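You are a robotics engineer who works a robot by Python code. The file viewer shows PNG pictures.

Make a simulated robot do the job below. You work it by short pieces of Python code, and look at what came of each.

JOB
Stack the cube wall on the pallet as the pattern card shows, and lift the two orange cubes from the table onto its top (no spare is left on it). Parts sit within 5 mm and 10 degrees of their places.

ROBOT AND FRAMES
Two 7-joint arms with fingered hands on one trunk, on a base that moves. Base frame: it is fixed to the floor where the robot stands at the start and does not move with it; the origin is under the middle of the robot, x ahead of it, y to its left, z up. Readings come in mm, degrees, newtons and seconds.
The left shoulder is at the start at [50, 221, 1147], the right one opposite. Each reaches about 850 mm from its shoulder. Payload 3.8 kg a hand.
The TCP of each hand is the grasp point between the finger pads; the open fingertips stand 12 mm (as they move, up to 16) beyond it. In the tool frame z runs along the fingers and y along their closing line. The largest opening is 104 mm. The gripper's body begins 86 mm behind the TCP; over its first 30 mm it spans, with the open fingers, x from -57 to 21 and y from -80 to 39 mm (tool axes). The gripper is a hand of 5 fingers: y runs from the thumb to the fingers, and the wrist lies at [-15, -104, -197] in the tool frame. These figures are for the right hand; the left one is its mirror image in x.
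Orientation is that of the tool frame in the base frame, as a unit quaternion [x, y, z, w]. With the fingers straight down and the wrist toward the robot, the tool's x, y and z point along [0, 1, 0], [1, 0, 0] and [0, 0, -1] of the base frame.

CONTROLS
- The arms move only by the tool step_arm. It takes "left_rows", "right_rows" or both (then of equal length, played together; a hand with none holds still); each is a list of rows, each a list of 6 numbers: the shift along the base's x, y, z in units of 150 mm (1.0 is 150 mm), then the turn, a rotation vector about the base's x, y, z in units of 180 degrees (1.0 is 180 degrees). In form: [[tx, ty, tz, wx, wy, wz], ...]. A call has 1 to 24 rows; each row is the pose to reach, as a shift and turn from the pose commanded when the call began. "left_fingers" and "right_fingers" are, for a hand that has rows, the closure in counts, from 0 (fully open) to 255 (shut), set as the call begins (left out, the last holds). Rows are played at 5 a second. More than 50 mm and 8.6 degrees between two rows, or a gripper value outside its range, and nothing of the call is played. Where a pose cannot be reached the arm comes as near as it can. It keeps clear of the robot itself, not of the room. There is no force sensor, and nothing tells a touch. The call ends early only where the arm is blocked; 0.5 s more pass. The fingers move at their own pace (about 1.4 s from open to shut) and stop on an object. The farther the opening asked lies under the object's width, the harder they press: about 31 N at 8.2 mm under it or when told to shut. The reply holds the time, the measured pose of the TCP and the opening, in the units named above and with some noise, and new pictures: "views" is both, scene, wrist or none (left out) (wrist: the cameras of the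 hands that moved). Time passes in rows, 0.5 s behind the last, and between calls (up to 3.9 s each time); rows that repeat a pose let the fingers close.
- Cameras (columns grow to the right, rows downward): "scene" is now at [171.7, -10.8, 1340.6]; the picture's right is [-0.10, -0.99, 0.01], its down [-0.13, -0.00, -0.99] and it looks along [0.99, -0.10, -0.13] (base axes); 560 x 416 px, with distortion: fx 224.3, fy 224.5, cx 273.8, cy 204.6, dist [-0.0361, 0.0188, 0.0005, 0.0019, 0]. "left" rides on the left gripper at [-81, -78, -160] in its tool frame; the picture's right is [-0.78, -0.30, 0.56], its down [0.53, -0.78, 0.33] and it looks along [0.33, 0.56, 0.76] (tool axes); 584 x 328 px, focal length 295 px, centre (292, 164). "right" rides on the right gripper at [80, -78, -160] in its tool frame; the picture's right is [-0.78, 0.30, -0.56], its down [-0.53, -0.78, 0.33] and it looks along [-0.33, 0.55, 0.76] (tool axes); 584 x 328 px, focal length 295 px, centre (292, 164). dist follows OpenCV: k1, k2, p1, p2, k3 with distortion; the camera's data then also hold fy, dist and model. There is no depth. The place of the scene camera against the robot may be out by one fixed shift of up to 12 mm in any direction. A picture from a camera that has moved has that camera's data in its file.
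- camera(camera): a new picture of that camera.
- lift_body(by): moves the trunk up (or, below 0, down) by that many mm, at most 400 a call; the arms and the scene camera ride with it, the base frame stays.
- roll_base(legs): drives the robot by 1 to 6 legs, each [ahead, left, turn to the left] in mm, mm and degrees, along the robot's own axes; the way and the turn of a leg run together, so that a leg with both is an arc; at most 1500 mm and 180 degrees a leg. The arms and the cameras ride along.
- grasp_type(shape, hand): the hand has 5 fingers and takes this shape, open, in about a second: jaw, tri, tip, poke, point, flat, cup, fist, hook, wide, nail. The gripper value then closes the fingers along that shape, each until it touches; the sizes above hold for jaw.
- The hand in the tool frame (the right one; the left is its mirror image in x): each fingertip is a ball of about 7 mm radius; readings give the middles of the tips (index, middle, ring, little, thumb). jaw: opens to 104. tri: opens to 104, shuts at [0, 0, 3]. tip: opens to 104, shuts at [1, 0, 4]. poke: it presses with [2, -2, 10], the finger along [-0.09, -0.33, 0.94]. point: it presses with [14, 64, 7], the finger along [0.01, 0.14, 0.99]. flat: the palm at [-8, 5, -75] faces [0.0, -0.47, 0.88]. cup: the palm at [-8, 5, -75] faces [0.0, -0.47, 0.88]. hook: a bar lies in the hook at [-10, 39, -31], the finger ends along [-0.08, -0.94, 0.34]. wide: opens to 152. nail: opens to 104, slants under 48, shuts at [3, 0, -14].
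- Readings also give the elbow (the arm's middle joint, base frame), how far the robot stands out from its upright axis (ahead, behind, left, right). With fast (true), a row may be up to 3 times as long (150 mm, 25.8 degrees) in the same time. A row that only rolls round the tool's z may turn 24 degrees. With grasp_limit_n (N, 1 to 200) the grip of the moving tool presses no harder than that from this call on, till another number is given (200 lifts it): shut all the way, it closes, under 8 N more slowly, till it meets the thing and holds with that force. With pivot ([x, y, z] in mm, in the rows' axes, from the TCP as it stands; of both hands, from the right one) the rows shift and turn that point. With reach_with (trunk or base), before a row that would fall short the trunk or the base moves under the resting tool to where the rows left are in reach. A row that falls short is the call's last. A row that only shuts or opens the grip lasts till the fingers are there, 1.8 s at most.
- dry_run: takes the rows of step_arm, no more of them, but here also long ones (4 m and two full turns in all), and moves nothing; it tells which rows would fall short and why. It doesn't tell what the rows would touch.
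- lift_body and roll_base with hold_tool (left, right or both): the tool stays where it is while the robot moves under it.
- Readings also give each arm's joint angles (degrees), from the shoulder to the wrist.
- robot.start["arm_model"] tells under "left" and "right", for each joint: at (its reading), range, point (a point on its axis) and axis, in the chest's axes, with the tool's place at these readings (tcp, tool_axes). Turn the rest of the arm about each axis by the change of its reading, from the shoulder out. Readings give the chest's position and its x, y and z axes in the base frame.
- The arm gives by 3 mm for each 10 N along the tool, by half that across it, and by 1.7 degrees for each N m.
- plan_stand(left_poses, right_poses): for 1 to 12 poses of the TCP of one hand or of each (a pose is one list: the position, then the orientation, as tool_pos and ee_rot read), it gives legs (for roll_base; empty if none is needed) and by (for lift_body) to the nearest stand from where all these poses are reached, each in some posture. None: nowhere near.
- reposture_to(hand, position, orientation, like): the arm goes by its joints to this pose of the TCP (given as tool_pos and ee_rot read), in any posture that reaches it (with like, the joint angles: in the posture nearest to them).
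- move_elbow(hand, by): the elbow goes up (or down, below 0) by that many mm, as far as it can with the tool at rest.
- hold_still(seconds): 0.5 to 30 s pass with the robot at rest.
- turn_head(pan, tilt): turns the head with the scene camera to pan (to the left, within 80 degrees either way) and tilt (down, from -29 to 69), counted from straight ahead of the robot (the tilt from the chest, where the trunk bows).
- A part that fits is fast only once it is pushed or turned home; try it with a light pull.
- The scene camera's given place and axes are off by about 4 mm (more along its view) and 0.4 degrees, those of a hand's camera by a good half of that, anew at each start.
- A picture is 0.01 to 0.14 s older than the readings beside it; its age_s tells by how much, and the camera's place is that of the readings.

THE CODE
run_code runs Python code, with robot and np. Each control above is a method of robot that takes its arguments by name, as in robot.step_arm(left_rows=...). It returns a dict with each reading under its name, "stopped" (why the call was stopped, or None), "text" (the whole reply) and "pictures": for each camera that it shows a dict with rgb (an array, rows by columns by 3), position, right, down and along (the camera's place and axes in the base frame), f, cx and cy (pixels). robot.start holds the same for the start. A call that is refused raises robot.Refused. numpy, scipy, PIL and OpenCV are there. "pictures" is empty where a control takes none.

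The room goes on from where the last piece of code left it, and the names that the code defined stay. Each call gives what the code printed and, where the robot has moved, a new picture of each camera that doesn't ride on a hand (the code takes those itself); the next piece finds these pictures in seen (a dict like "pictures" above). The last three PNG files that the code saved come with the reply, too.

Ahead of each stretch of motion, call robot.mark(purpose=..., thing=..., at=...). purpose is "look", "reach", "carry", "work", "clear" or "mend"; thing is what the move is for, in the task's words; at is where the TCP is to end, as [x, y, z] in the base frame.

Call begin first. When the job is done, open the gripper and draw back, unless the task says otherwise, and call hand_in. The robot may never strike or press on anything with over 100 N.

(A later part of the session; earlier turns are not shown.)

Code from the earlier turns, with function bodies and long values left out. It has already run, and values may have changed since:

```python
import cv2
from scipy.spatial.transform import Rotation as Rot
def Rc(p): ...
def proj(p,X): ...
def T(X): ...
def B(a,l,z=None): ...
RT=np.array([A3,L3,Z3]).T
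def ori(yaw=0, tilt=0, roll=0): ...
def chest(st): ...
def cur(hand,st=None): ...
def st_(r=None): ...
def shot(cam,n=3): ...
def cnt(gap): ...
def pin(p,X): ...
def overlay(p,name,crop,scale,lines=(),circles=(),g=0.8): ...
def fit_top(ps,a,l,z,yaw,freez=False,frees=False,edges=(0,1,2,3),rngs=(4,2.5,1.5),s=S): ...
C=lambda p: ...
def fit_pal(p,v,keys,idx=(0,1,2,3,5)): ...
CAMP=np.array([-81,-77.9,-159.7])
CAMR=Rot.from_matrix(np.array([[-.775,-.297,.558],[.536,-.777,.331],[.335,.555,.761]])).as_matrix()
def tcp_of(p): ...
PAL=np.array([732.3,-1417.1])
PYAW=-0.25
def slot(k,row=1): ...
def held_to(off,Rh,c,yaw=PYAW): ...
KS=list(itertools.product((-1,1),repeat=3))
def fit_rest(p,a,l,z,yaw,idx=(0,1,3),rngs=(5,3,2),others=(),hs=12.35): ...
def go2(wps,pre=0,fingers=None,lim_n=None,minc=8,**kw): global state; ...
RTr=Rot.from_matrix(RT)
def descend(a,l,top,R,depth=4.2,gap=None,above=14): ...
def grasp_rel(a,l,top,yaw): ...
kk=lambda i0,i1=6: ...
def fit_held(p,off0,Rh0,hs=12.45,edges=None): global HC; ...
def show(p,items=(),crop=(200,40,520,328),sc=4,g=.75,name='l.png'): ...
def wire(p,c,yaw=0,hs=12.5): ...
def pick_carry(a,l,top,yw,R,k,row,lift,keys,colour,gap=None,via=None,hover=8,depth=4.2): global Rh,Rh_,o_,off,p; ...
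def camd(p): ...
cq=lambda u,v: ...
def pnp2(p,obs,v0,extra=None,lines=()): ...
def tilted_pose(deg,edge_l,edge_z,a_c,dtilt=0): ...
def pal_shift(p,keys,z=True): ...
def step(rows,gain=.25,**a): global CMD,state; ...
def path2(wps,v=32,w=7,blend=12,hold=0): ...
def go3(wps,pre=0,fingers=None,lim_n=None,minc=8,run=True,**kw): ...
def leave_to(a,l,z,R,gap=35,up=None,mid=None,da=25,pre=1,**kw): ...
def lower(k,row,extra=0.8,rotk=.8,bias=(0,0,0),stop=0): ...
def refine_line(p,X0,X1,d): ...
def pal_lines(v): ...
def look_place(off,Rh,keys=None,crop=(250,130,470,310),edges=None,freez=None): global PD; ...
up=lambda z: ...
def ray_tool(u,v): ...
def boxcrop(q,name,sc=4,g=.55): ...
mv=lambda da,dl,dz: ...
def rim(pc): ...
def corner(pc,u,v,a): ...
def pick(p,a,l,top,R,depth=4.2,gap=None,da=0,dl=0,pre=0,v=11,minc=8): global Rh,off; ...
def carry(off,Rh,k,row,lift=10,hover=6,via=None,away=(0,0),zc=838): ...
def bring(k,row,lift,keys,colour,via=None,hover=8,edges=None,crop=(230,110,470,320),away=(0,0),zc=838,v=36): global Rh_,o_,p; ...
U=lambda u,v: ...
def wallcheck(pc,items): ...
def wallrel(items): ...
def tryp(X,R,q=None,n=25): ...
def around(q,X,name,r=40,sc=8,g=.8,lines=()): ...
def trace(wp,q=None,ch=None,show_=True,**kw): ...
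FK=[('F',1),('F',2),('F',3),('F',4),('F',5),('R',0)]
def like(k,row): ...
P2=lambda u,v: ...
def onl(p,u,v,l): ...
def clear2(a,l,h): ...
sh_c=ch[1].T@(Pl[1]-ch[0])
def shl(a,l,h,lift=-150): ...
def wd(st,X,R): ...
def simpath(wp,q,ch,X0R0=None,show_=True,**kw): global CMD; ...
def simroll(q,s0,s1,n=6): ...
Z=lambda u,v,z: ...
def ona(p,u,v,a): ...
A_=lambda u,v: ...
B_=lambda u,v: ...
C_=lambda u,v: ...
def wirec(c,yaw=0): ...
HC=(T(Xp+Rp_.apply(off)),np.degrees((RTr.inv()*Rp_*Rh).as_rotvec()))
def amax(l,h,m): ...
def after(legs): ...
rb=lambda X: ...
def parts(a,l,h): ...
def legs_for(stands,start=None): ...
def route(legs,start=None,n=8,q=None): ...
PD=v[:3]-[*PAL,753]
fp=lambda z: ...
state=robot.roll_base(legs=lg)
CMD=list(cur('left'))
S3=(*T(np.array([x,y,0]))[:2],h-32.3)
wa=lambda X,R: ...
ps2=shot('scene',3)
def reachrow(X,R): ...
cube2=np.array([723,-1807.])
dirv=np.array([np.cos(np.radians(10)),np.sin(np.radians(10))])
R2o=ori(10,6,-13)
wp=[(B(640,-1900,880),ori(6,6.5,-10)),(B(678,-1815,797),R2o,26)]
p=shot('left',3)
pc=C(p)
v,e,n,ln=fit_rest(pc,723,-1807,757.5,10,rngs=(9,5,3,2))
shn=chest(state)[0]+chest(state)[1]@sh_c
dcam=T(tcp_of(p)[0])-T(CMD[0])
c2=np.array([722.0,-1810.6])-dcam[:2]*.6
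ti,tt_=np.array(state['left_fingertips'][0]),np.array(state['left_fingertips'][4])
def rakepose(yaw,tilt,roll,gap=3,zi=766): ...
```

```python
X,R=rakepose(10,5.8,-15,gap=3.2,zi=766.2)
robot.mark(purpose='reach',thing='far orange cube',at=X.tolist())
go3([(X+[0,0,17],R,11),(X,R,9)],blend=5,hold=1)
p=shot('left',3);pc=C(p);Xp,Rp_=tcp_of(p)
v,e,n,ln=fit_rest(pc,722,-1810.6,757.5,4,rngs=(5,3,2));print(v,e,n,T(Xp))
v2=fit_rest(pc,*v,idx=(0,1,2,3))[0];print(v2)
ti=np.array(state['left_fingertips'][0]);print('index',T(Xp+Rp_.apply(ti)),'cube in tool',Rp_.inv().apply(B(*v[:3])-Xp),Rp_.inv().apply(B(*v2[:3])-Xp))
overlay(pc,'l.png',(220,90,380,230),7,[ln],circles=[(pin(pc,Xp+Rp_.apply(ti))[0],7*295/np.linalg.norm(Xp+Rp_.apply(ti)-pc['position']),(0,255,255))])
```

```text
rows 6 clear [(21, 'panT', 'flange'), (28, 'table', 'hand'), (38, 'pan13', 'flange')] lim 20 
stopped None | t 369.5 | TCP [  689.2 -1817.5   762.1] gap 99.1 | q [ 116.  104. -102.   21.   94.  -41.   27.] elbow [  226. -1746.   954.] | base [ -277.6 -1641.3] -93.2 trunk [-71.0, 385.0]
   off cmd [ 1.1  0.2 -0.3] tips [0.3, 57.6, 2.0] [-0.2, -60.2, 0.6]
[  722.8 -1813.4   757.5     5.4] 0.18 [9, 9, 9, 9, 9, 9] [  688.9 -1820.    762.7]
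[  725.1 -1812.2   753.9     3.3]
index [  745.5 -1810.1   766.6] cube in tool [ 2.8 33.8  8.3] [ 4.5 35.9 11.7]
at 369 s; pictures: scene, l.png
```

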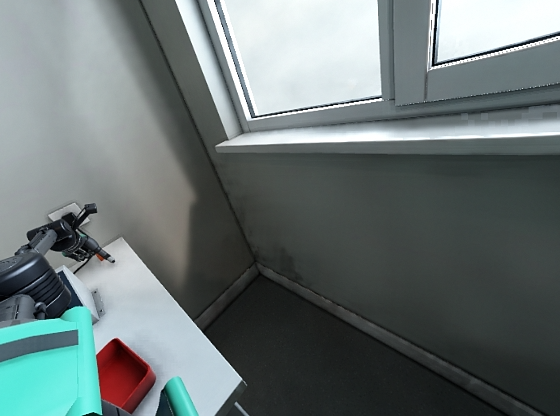

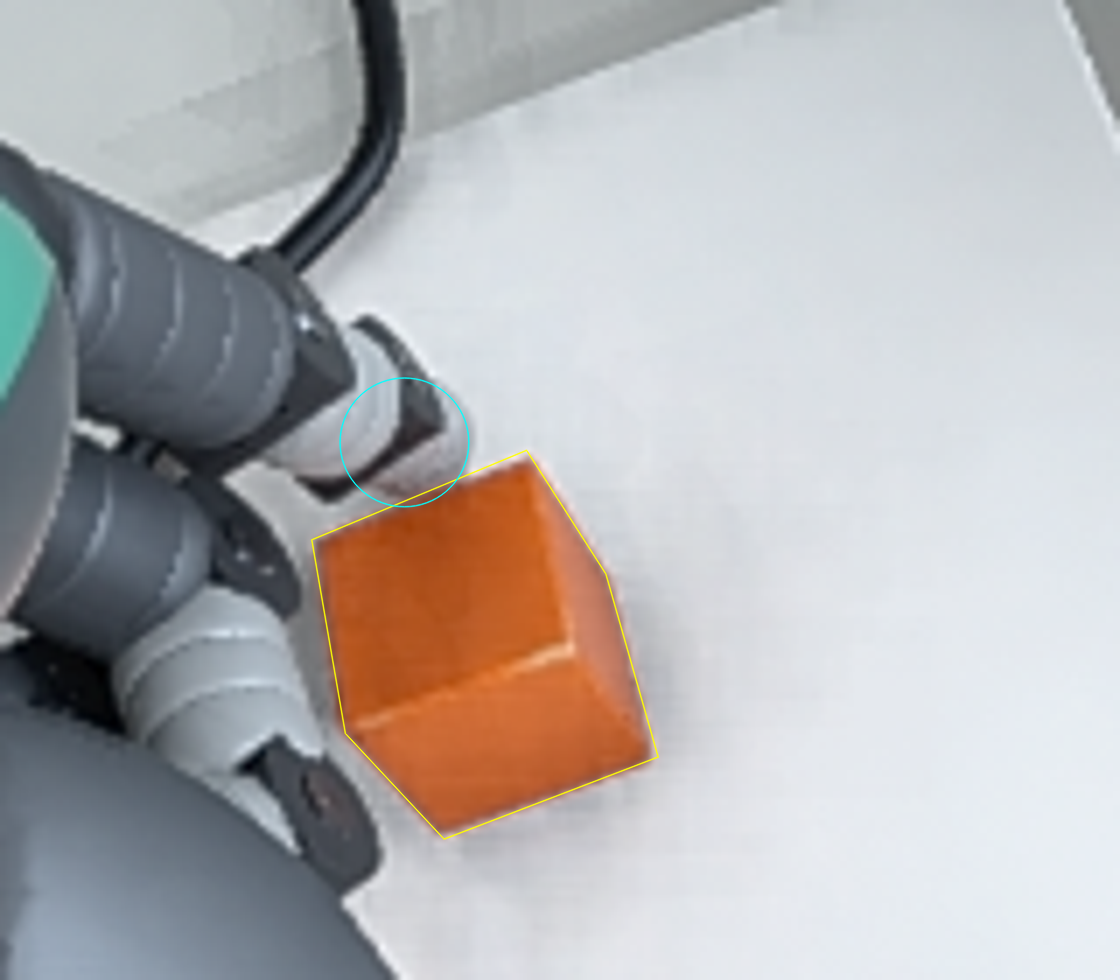

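```python
ps3=shot('scene',8)
Xs=np.mean([CMD[0],cur('left')[0],Xp],0);th=Xs+Rp_.apply(state['left_fingertips'][4]);print(T(th))
uv=proj(ps3,B(722,-1812,757))[0];crop=(int(uv[0]-14),int(uv[1]-14),int(uv[0]+22),int(uv[1]+16))
def wirep(pp,c,col):
    P=B(*c)+(np.array(KS)*12.5@Rot.from_euler('z',4,degrees=True).as_matrix().T)@RT.T;u=proj(pp,P);return (u[cv2.convexHull(u.astype(np.float32),returnPoints=False)[:,0]],col)
overlay(ps3,'s.png',crop,30,[wirep(ps3,(722.4,-1812,757.5),(255,255,0)),wirep(ps3,(724.6,-1811,753.8),(0,255,255))],circles=[(proj(ps3,th)[0],7*224/np.linalg.norm(th-ps3['position'])*1.3,(255,0,255))])
overlay(ps2,'t.png',crop,30,[wirep(ps3,(722.4,-1812,757.5),(255,255,0)),wirep(ps3,(724.6,-1811,753.8),(0,255,255))])
overlay(pc,'l.png',(150,150,460,328),4)
```

```text
[  630.  -1829.3   755.7]
at 369 s; pictures: s.png, t.png, l.png
```

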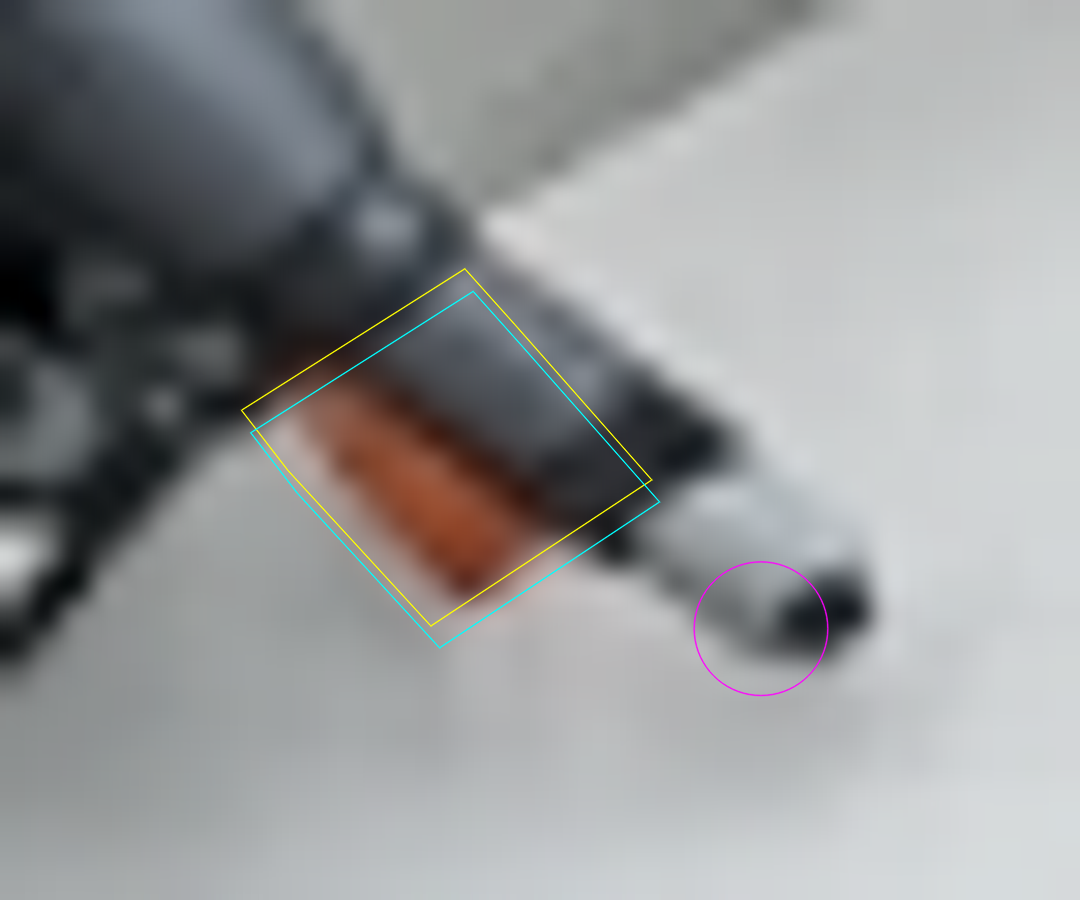

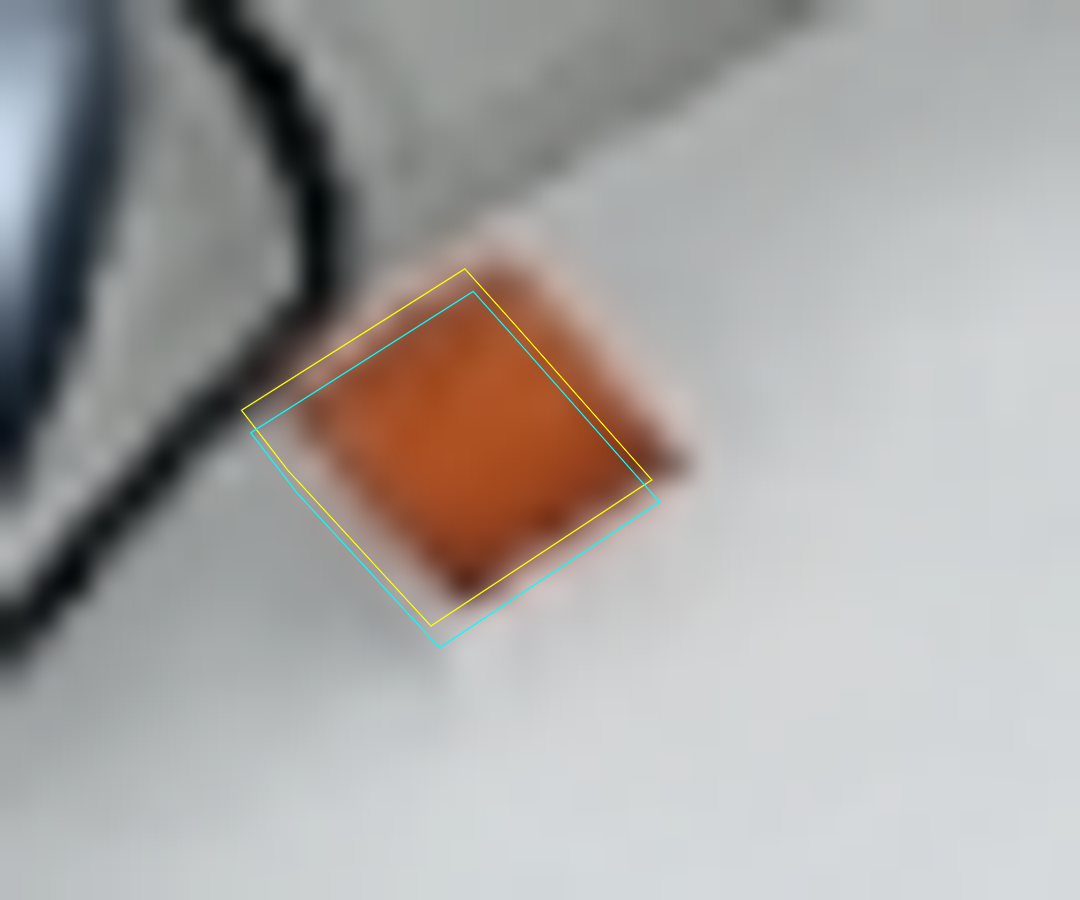

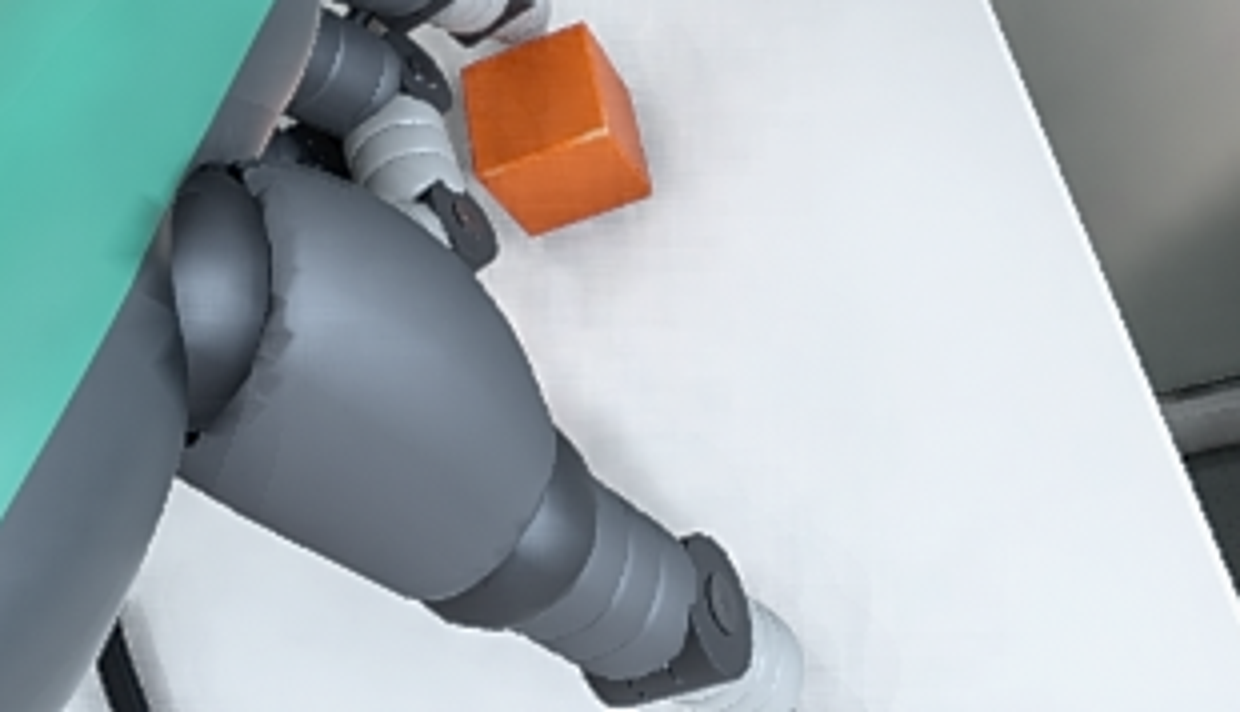

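```python
robot.mark(purpose='reach',thing='far orange cube',at=(CMD[0]+[0,0,-4]).tolist())
step([mv(.9,1.0,-1.6),mv(1.0,1.4,-4)],gain=.1)
pa_=shot('left',2);Xp,Rp_=tcp_of(pa_);v2=fit_rest(C(pa_),725,-1812,754,3.5,idx=(0,1,2,3))[0];print(v2,'index',T(Xp+Rp_.apply(state['left_fingertips'][0])),'cube in tool',Rp_.inv().apply(B(*v2[:3])-Xp))
robot.mark(purpose='work',thing='draw the far orange cube within reach',at=(CMD[0]+[0,0,2.5]).tolist())
step([mv(0,0,.6),mv(0,0,1.6),mv(0,0,2.5),mv(0,0,2.5)],gain=.1,left_fingers=cnt(35))
p=shot('left',3);pc=C(p);Xp,Rp_=tcp_of(p)
g_=T(Xp+Rp_.apply([1,5.5,6]));v,e,n,ln=fit_rest(pc,g_[0],g_[1],754,5,idx=(0,1,2,3),rngs=(8,5,3,2));print(v,e,n,T(Xp),'cube in tool',Rp_.inv().apply(B(*v[:3])-Xp))
overlay(pc,'l.png',(220,120,420,300),5.5,[ln])
```

```text
stopped None | t 370.3 | TCP [  688.6 -1815.6   757.6] gap 99.1 | q [ 118.  103. -105.   20.   95.  -41.   26.] elbow [  230. -1748.   953.] | base [ -277.6 -1641.3] -93.2 trunk [-71.0, 385.0]
   off cmd [-0.8  0.7 -0.7] tips [0.3, 57.6, 2.0] [-0.2, -60.2, 0.6]
[  724.3 -1809.5   753.4     3.8] index [  746.5 -1805.7   761.2] cube in tool [ 2.  34.4  7.3]
stopped None | t 372.9 | TCP [  689.8 -1815.    760.4] gap 35.0 | q [ 117.  103. -103.   20.   95.  -41.   25.] elbow [  230. -1751.   955.] | base [ -277.6 -1641.3] -93.2 trunk [-71.0, 385.0]
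   off cmd [ 0.4  1.2 -0.3] tips [-0.4, 24.3, 4.0] [0.9, -25.5, 3.3]
[  690.3 -1814.6   753.7     2. ] 0.07 [9, 9, 9, 9, 9, 9] [  689.8 -1816.4   759.6] cube in tool [3.2 0.3 5.2]
at 373 s; pictures: scene, l.png
```

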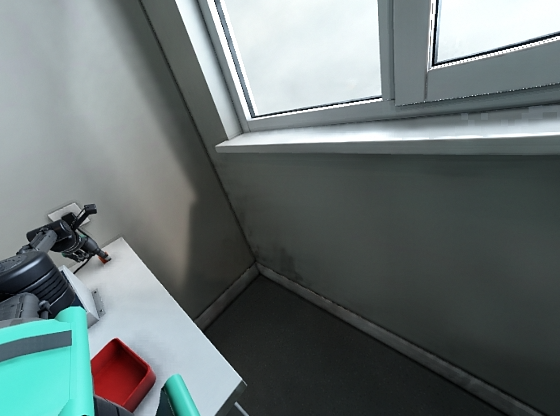

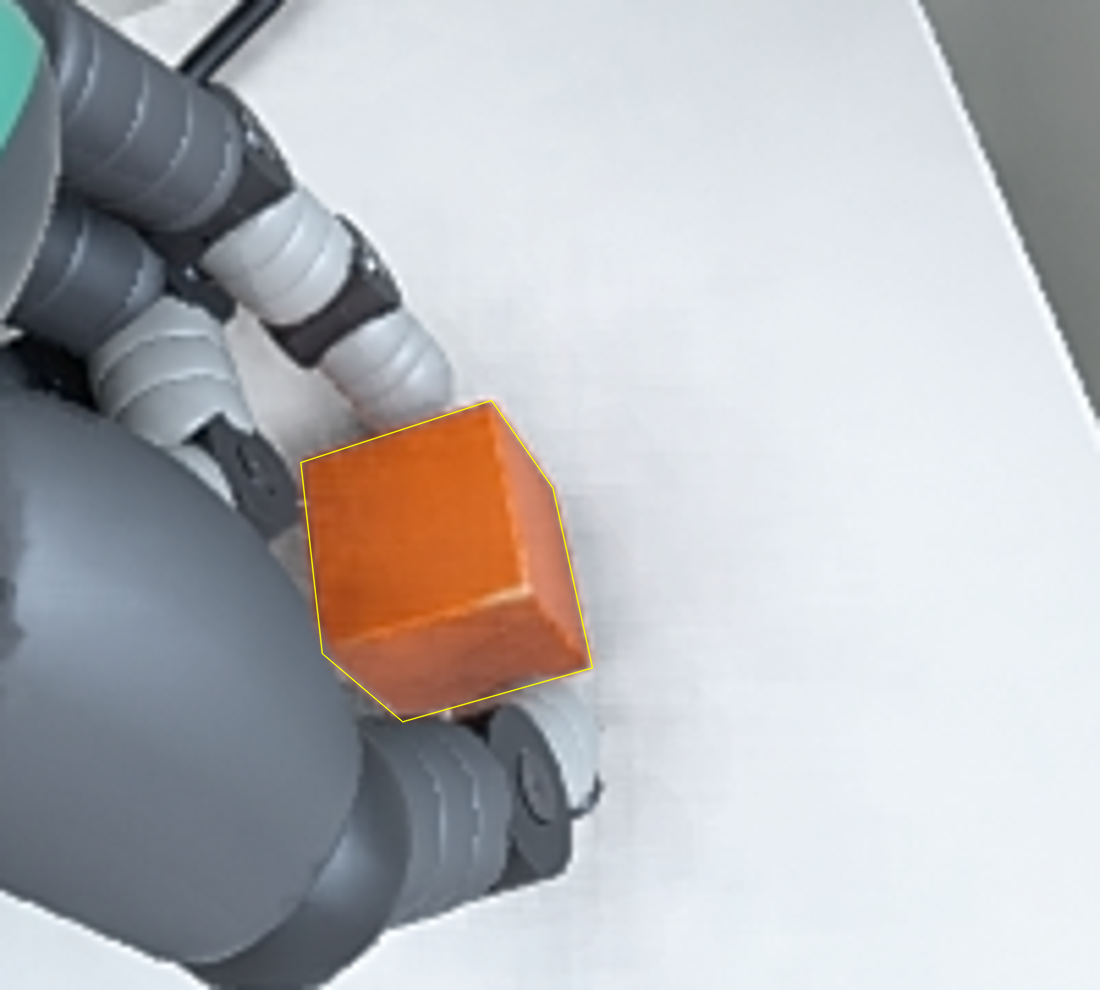

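```python
off=Rp_.inv().apply(B(*v[:3])-Xp);Rh=Rp_.inv()*RTr*Rot.from_euler('z',v[3]+3,degrees=True)
X0=T(CMD[0]);Rg=CMD[1];S2n=(-200,-1098,-87)
dh=np.radians(S3[2]-S2n[2]);rel_=np.array([678,-1412])-S2n[:2];tp=np.array(S3[:2])+np.array([[np.cos(dh),-np.sin(dh)],[np.sin(dh),np.cos(dh)]])@rel_;print(tp)
Rtr=ori(5+S3[2]-S2n[2],5.8,-15)
wp=[(B(X0[0]-2,X0[1],X0[2]+22),Rg,15),(B(662,-1835,860),Rg,30),(B(*tp,928),Rtr)]
o=trace(wp,blend=25);qT=o[-1][1].astype(float)
lg=legs_for([(-345,-1548,-95),(-340,-1108,-90),S2n]);print(lg);route(lg,q=qT)
robot.mark(purpose='carry',thing='second orange cube to the top of the wall',at=B(*slot(3,5)).tolist())
go3(wp,pre=2,fingers=255,lim_n=9,blend=25)
p,o_,Rh_=look_place(off,Rh,None,crop=(230,110,430,300))
```

```text
[  561.4 -2048.2]
[  688. -1817.   769.] [114. 104. -99.  22.  93. -42.  27.] [  228. -1744.   959.] (25, 'panT', 'flange')
[  679. -1823.   809.] [101. 110. -85.  34.  87. -46.  35.] [  224. -1714.   981.] (48, 'panT', 'flange')
[  661. -1840.   857.] [ 93. 115. -75.  44.  82. -52.  43.] [  217. -1694.  1004.] (84, 'panT', 'hand')
[  636. -1889.   878.] [ 89. 117. -69.  53.  79. -55.  49.] [  214. -1692.  1015.] (106, 'panT', 'hand')
[  612. -1941.   894.] [ 86. 115. -63.  59.  76. -58.  54.] [  216. -1701.  1021.] (145, 'panT', 'hand')
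[  587. -1994.   911.] [ 82. 112. -55.  62.  72. -62.  57.] [  219. -1719.  1023.] (153, 'redbin', 'upper')
[  565. -2040.   926.] [ 78. 107. -46.  62.  68. -67.  58.] [  223. -1742.  1018.] (149, 'redbin', 'elbow')
[  561. -2049.   929.] [ 78. 106. -44.  62.  67. -68.  58.] [  224. -1748.  1017.] (148, 'redbin', 'elbow')
[[-88.2, -73.9, -1.8], [-439.9, -14.2, 5.0], [-6.3, 140.2, 3.0]]
[ -345. -1548.   -95.] ['han30/150redbin', 'han33/150redbin', 'han36/150redbin', 'han39/150redbin', 'han42/150redbin', 'han46/150redbin', 'han52/150redbin', 'han60/150redbin', 'han69/150redbin']
[ -340. -1108.   -90.] ['han69/150redbin', 'han65/142panT', 'han62/98panT', 'han60/80panT', 'han58/80panT', 'han59/80panT', 'han87/80panT', 'cab101/81panT', 'cab115/97panT']
[ -200. -1098.   -87.] ['cab115/97panT', 'cab100/99panT', 'cab86/102panT', 'cab71/106panT', 'cab56/108conv', 'cab45/107conv', 'cab38/101cubes', 'cab32/93cubes', 'cab25/86head']
rows 16 clear [(21, 'panT', 'flange'), (26, 'table', 'hand'), (38, 'pan13', 'flange')] lim 18 
stopped None | t 377.5 | TCP [  560.1 -2047.8   929.8] gap 21.8 | q [ 80. 106. -46.  63.  66. -68.  58.] elbow [  224. -1743.  1020.] | base [ -277.6 -1641.3] -93.2 trunk [-71.0, 385.0]
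   off cmd [-1.3  0.5  1.8] tips [0.4, 17.1, 3.5] [0.6, -18.1, 3.4]
held off [ 4.  -0.1  6.6] centre [  562.  -2045.6   920.4] rot [-1.6 -1.  -7.4] res 0.08 [9, 9, 9, 3, 9]
cam TCP - reply [ 1.1  0.1 -2. ] - cmd [ 0.2  0.4 -0.6]
at 377 s; pictures: scene, l.png
```

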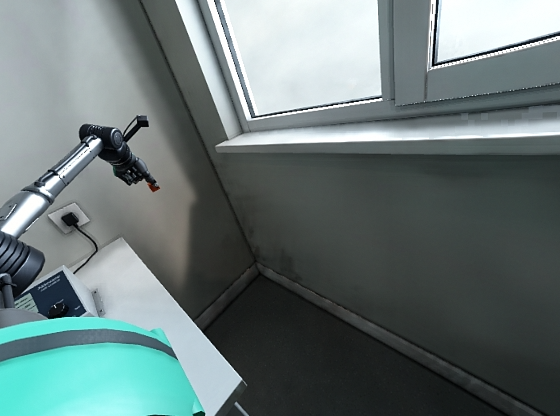

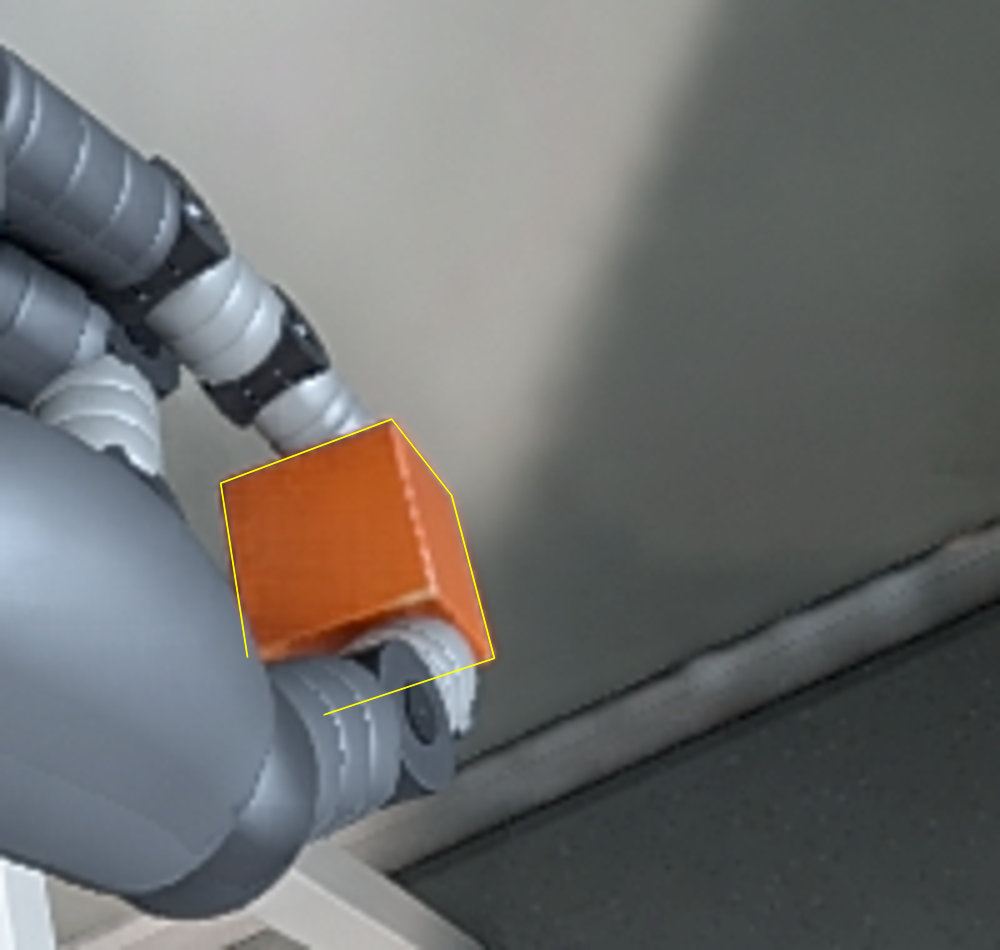

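```python
off,Rh=o_,Rh_
robot.mark(purpose='carry',thing='second orange cube to the top of the wall',at=B(*slot(3,5)).tolist())
lg=legs_for([(-345,-1548,-95),(-335,-1105,-90)])
state=robot.roll_base(legs=lg);CMD=list(cur('left'));st_()
if not state['stopped']:
    lg=legs_for([S2n]);print(lg);route(lg,q=np.array(state['left_joint angles']))
    state=robot.roll_base(legs=lg);CMD=list(cur('left'));st_()
x,y,h=state['robot x, y, heading'];S4=(*T(np.array([x,y,0]))[:2],h-32.3);print(S4,parts(*S4))
shn=chest(state)[0]+chest(state)[1]@sh_c;print(T(shn))
p,o_,Rh_=look_place(off,Rh,None,crop=(230,60,530,328))
```

```text
stopped None | t 381.7 | TCP [  521.5 -1471.3   929.3] gap 21.8 | q [ 80. 106. -45.  62.  66. -68.  57.] elbow [  172. -1183.  1012.] | base [ -334.  -1103.5] -90.5 trunk [-71.0, 385.0]
[[-2.5, 134.1, 3.5]]
[ -200. -1098.   -87.] ['cab112/97panT', 'cab98/99panT', 'cab83/102panT', 'cab69/106panT', 'cab55/106conv', 'cab44/105conv', 'cab38/99head', 'cab32/91head', 'cab25/83head']
stopped None | t 383.4 | TCP [  676.5 -1416.7   927.7] gap 21.7 | q [ 80. 106. -45.  62.  66. -68.  57.] elbow [  310. -1147.  1014.] | base [ -198.5 -1096.4] -87.1 trunk [-71.0, 385.0]
(np.float64(-198.47513397975442), np.float64(-1096.3991386314194), -87.1) {'cab': 26, 'handle': 133, 'leg': 497, 'bench': 556, 'bench2': 970}
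[   28.2 -1204.1   964.9]
held off [4.2 0.1 6.4] centre [  677.2 -1414.4   920. ] rot [-1.2 -1.1 -3.5] res 0.31 [9, 9, 9, 3, 9]
cam TCP - reply [ 0.  -0.1 -0.5] - cmd [ 0.  -0.1 -0.5]
at 383 s; pictures: scene, l.png
```

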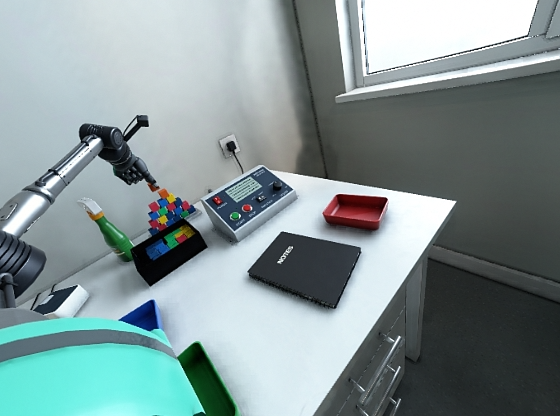

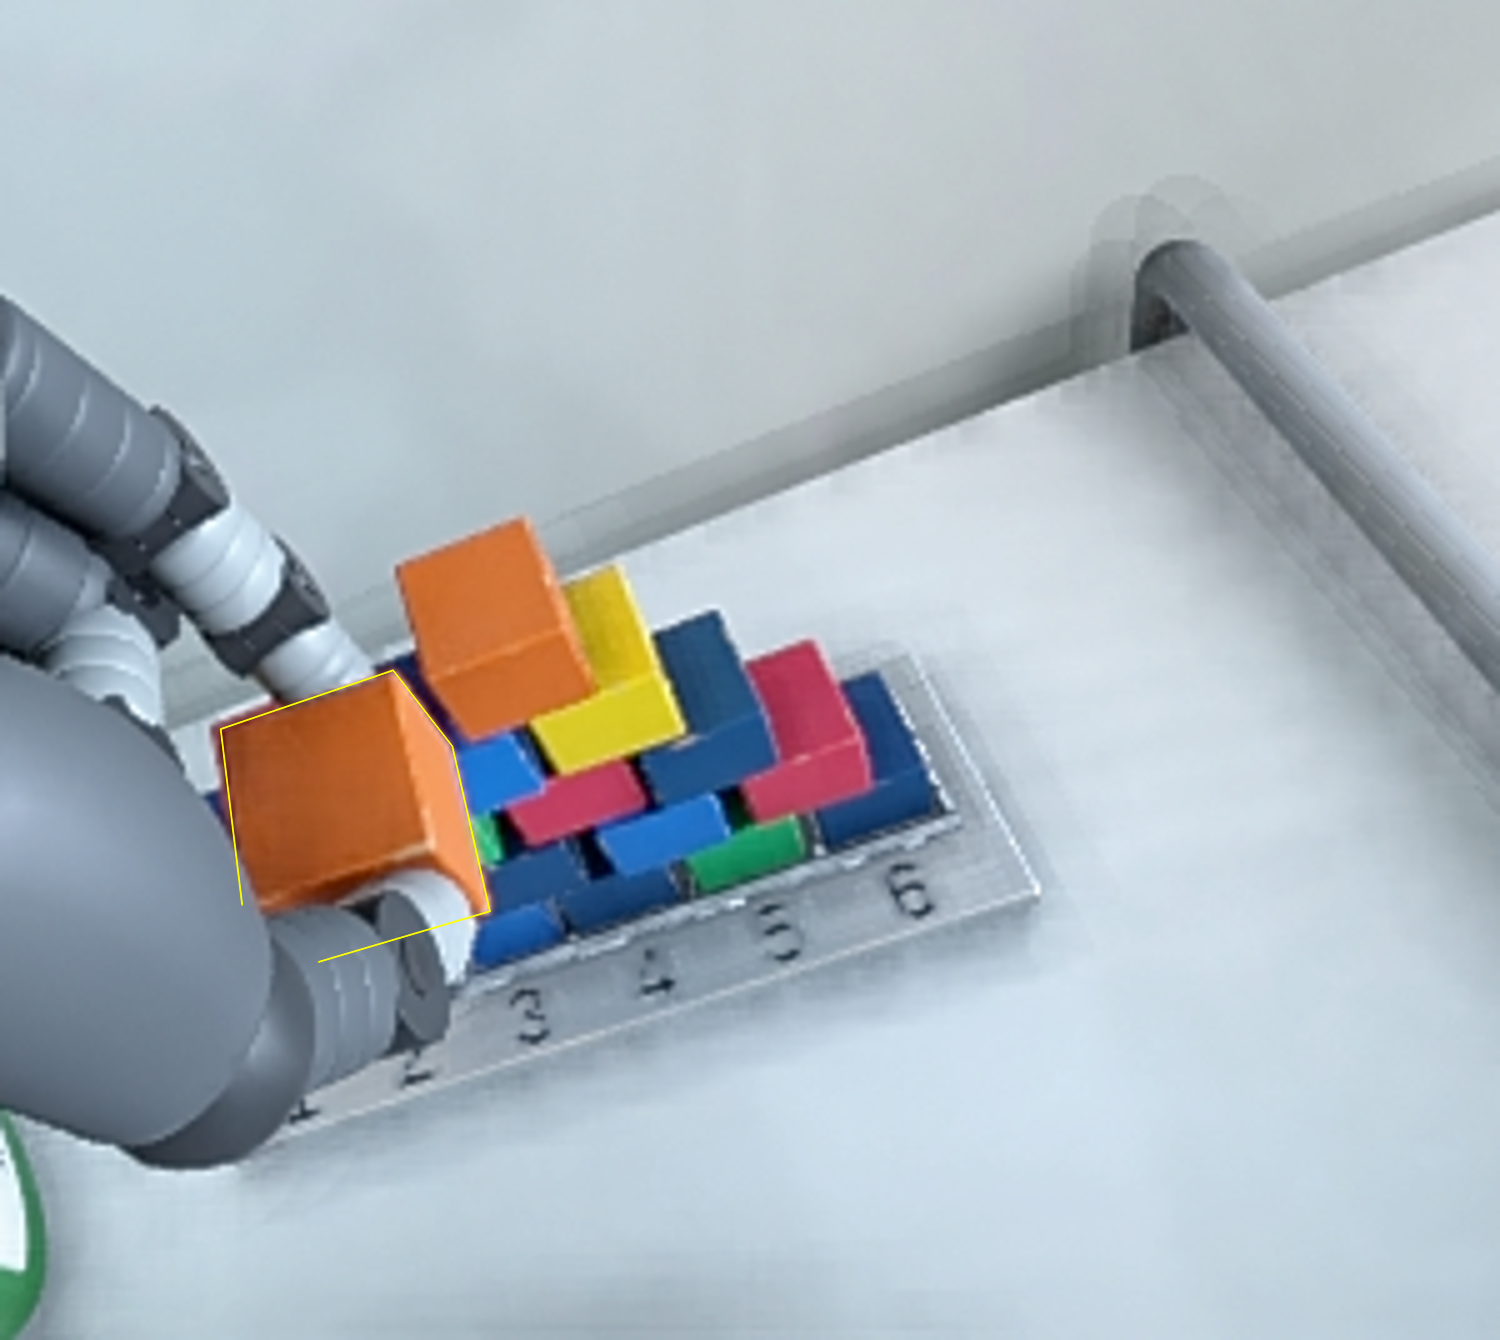

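```python
v,e,_=fit_pal(C(p),[PAL[0],PAL[1],753,PYAW,30,33.25],FK,idx=(0,1));print(v[:3]-[*PAL,753],e)
Xt,Rt=held_to(off,Rh,slot(3,5));at,lt,zt=T(Xt);print(T(Xt),wa(Xt,Rt),wa(Xt+[0,0,36],Rt))
robot.mark(purpose='carry',thing='second orange cube to the top of the wall',at=B(*slot(3,5)).tolist())
go3([(B(at-4,lt+.5,zt+48),Rt,20),(B(at-1,lt+1,zt+35),Rt,12)],blend=10)
p,o_,Rh_=look_place(off,Rh,FK,crop=(200,130,450,328));print('to go',slot(3,5)+PD-HC[0])
Xp,Rp_=tcp_of(p);print('by the earlier fit',T(Xp+Rp_.apply(off)),np.degrees((RTr.inv()*Rp_*Rh).as_rotvec()))
s=slot(4,5)+PD;v4=fit_top(C(p),s[0]+1,s[1],s[2]+15,0,freez=True);print('orange1 top',v4)
```

```text
[-1.7 -0.3  0. ] 0.13
[  732.  -1404.5   870.4] 602.4685290967544 608.4981972348763
rows 6 clear [(44, 'wall', 'hand'), (66, 'head', 'hand'), (67, 'cubes', 'hand')] lim 34 
stopped None | t 385.5 | TCP [  729.4 -1401.3   906.8] gap 21.7 | q [ 84.  85. -16.  36.  36. -71.  37.] elbow [  316. -1233.   978.] | base [ -199.  -1096.4] -87.1 trunk [-71.0, 385.0]
   off cmd [-1.6  2.2  1.4] tips [0.4, 17.1, 3.5] [0.6, -18.1, 3.4]
held off [4.3 0.  6.7] centre [  730.2 -1399.4   899.7] rot [ 0.6 -0.3 -0.9] res 0.08 [9, 9, 9, 3, 9]
cam TCP - reply [ 0.4 -0.7  0.4] - cmd [-0.9  0.9  1.4]
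pallet shift [-2.3  0.6  0.6] 0.16
to go [ -0.1  -2.1 -36. ]
by the earlier fit [  730.1 -1399.7   899.8] [-0.3 -0.1 -0.3]
orange1 top (array([  726.5, -1435.1,   887.4,    -1.1,    25. ]), 0.16, [[0, 6, 9, 9]])
at 386 s; pictures: scene, l.png
```

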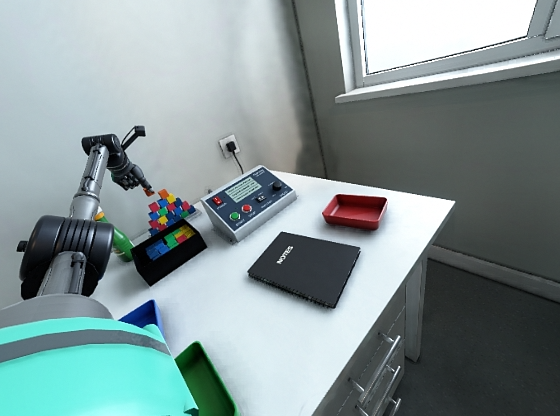

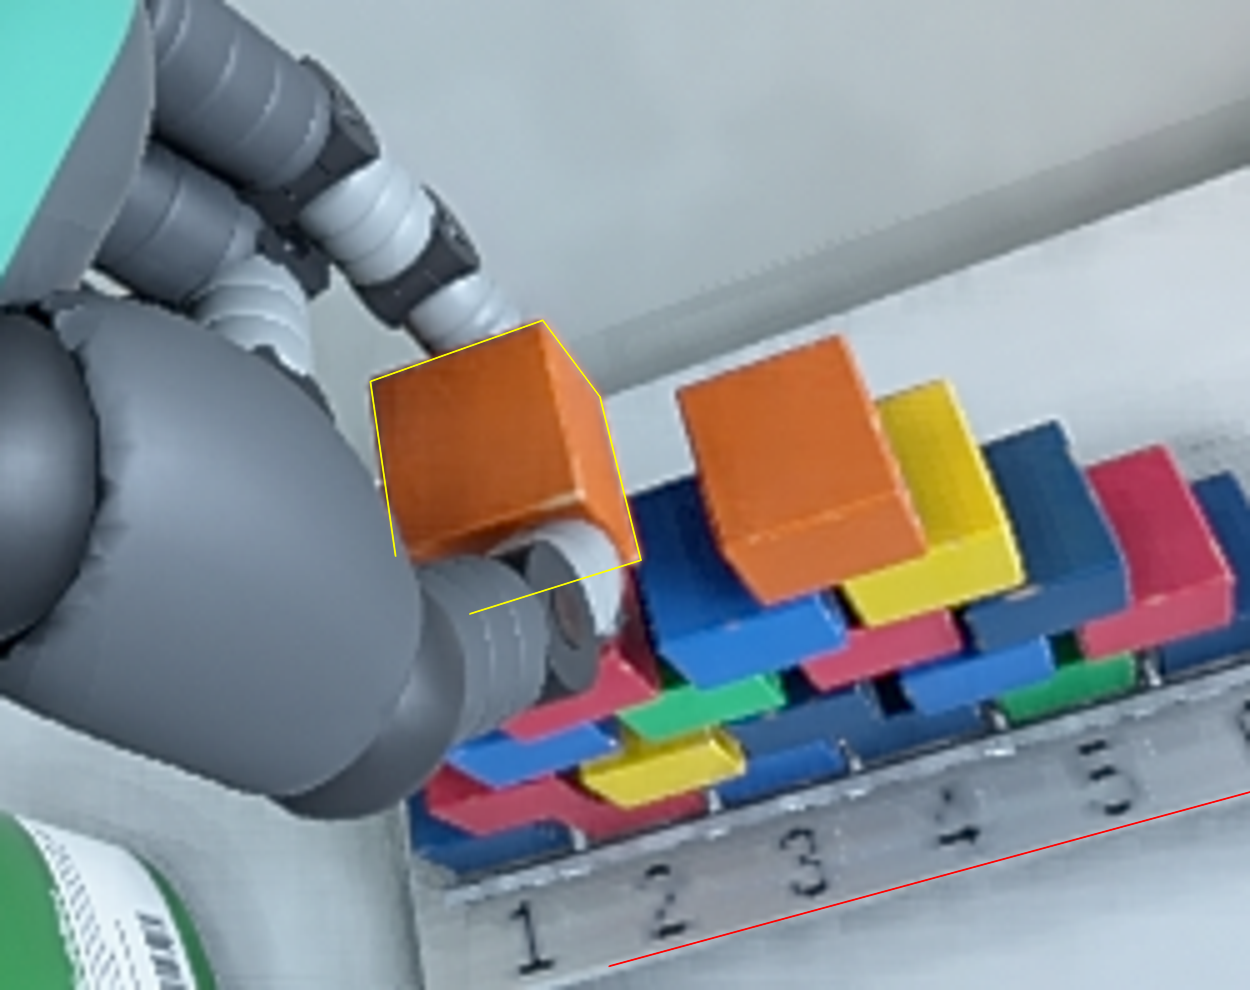

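```python
print(fit_top(C(p),s[0]+1,s[1],s[2]+12.5+3,0)[0][:4]-[*s[:2],0,0])
HC=(T(Xp+Rp_.apply(off)),np.degrees((RTr.inv()*Rp_*Rh).as_rotvec()))
lower(3,5,extra=0,bias=(.3,-.2,0),rotk=.3,stop=8)
p,o_,Rh_=look_place(off,Rh,FK,crop=(200,130,450,328));print('to go',slot(3,5)+PD-HC[0])
Xp,Rp_=tcp_of(p);print('by the earlier fit',slot(3,5)+PD-T(Xp+Rp_.apply(off)),np.degrees((RTr.inv()*Rp_*Rh).as_rotvec()))
```

```text
[  0.8  -2.6 879.2  -0.7]
correction [  0.3  -2.1 -28.1] [0.1 0.  0. ]
stopped None | t 386.8 | TCP [  730.1 -1403.7   878.8] gap 21.5 | q [ 68.  92. -24.  39.  57. -64.  45.] elbow [  319. -1208.   981.] | base [ -199.  -1096.4] -87.1 trunk [-71.0, 385.0]
   off cmd [-0.8  1.3  1.2] tips [0.4, 17.1, 3.5] [0.6, -18.1, 3.4]
held off [ 3.6 -0.1  7.3] centre [  731.1 -1403.3   870.7] rot [-7.7  1.1 -4.2] res 0.29 [9, 6, 8, 4, 9]
cam TCP - reply [ 0.6 -1.4 -0.1] - cmd [-0.1 -0.2  0.9]
pallet shift [-1.7  0.6  0.3] 0.21
to go [-0.5  1.8 -7.4]
by the earlier fit [-0.4  1.2 -8. ] [-0.1 -0.1 -0.2]
at 387 s; pictures: scene, l.png
```

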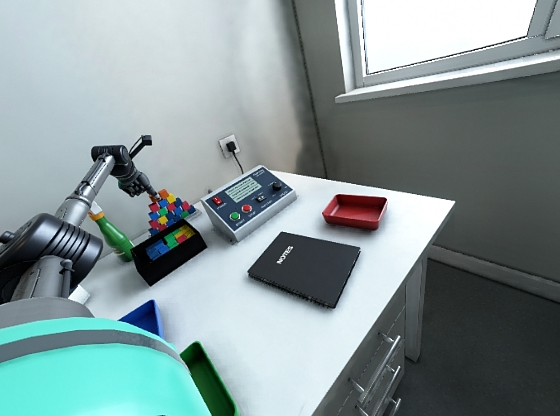

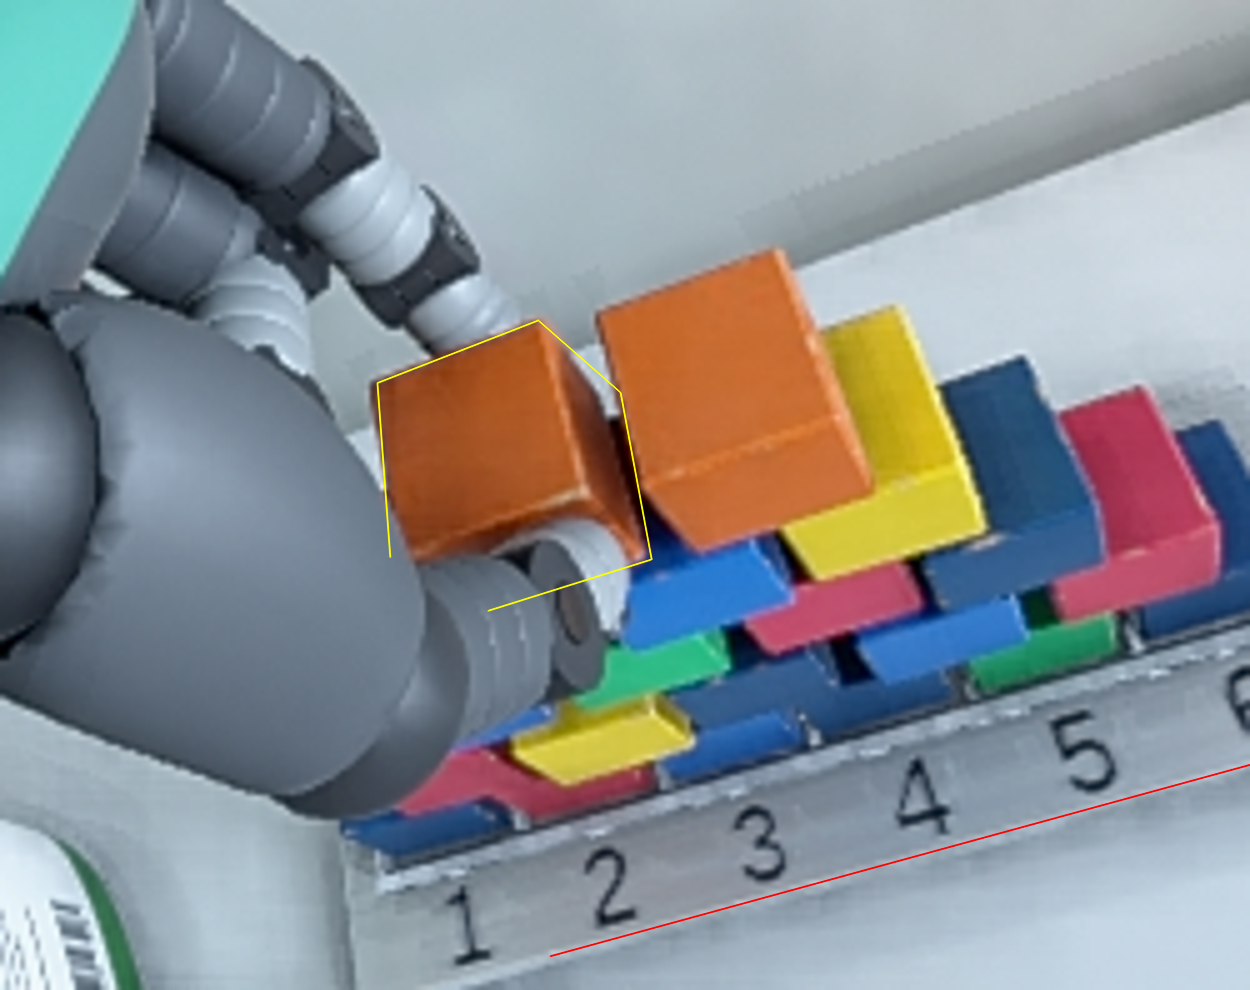

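```python
step([mv(-.2,.6,-2.8),mv(-.2,.7,-5.2),mv(-.2,.7,-5.4)],gain=.1)
p=shot('left',3);Xp,Rp_=tcp_of(p)
v,e,_=fit_pal(C(p),[PAL[0],PAL[1],753,PYAW,30,33.25],FK,idx=(0,1));PD=v[:3]-[*PAL,753];print(PD,e,'cube - slot',T(Xp+Rp_.apply(off))-slot(3,5)-PD)
overlay(C(p),'l.png',(255,165,405,285),8)
```

```text
stopped None | t 387.7 | TCP [  730.  -1404.1   876. ] gap 21.5 | q [ 66.  94. -28.  40.  61. -62.  46.] elbow [  319. -1203.   987.] | base [ -199.  -1096.4] -87.1 trunk [-71.0, 385.0]
   off cmd [-0.6  0.1  3.6] tips [0.4, 17.1, 3.5] [-1.3, -18.3, 2.1]
[-1.2  0.4  0. ] 0.11 cube - slot [-0.4 -0.5  3.9]
at 388 s; pictures: scene, l.png
```

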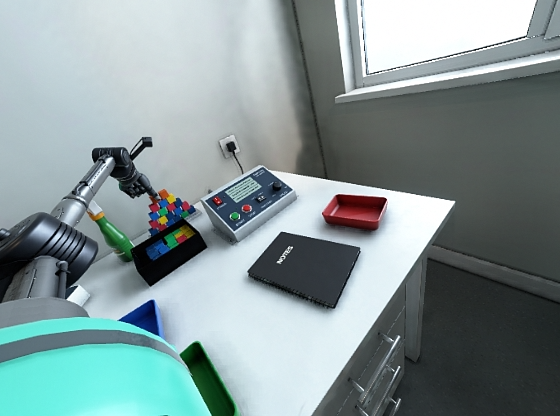

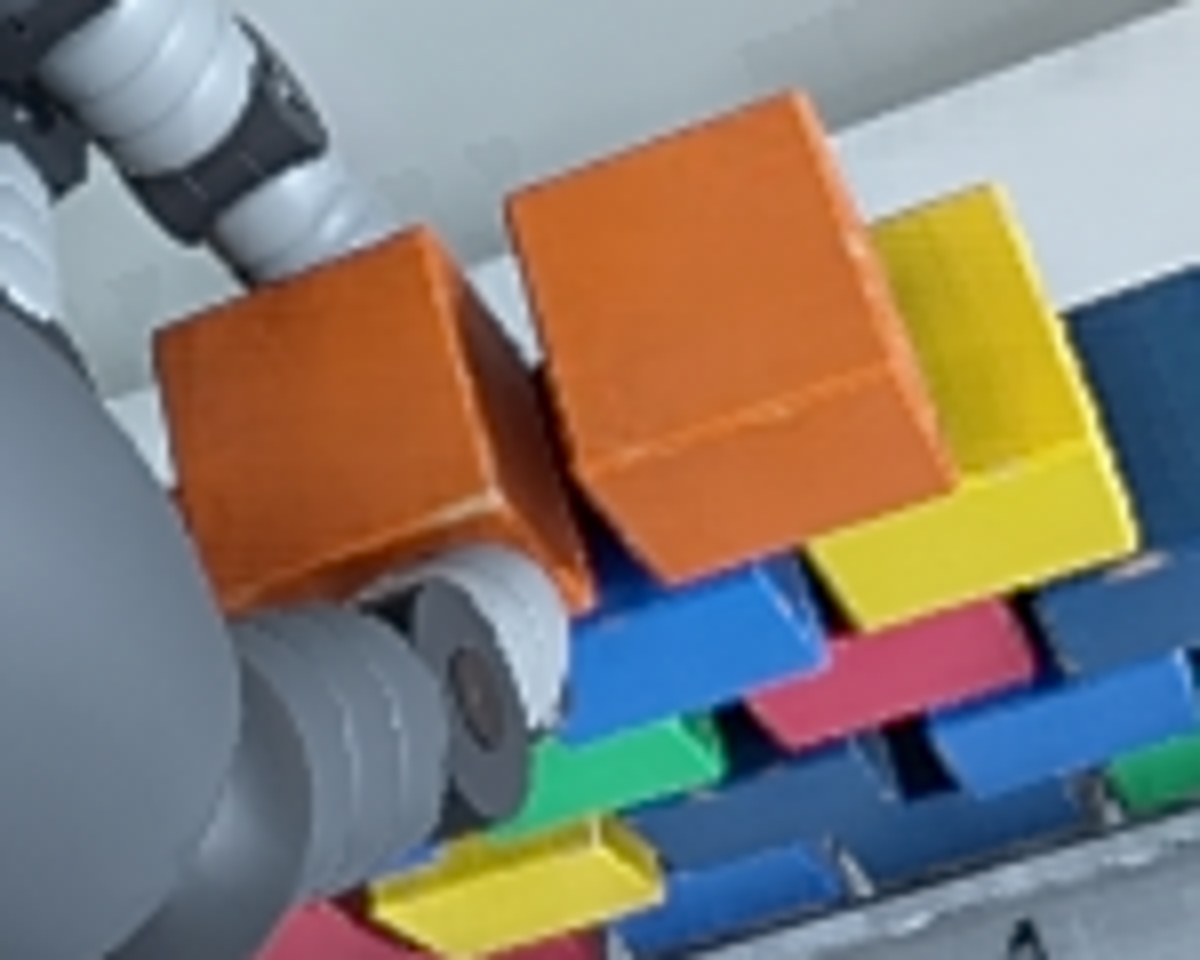

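```python
def simcam(X,R):
    Rm=CAMR@R.as_matrix().T
    return dict(position=X+R.apply(CAMP),right=Rm[0],down=Rm[1],along=Rm[2],f=p['f'],cx=p['cx'],cy=p['cy'])
print(np.allclose(Rc(simcam(*tcp_of(p))),Rc(p),atol=1e-3))
pts=[B(719,-1327,745),B(719,-1510,745),B(745,-1390,880),B(745,-1445,880)]
for pos,ytr in (((600,-1380,890),(7,6,-15)),((590,-1360,870),(7,15,-10)),((590,-1370,860),(12,15,-10)),((600,-1360,865),(15,10,-10)),((580,-1350,860),(10,20,-5))):
    X,R=B(*pos),ori(*ytr);sc_=simcam(X,R);print(pos,ytr,T(sc_['position']).round(),pin(sc_,pts).round().tolist(),round(wa(X,R)))
```

```text
True
(600, -1380, 890) (7, 6, -15) [  509. -1428.  1056.] [[284.0, 194.0], [426.0, 145.0], [286.0, 88.0], [340.0, 65.0]] 470
(590, -1360, 870) (7, 15, -10) [  478. -1426.  1015.] [[311.0, 191.0], [462.0, 130.0], [306.0, 72.0], [359.0, 44.0]] 430
(590, -1370, 860) (12, 15, -10) [  484. -1446.  1005.] [[309.0, 185.0], [468.0, 131.0], [304.0, 63.0], [360.0, 35.0]] 434
(600, -1360, 865) (15, 10, -10) [  511. -1438.  1020.] [[317.0, 177.0], [486.0, 130.0], [320.0, 55.0], [382.0, 27.0]] 457
(580, -1350, 860) (10, 20, -5) [  464. -1438.   989.] [[335.0, 181.0], [498.0, 113.0], [323.0, 56.0], [377.0, 23.0]] 412
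at 388 s; pictures: none, as the robot has not moved
```

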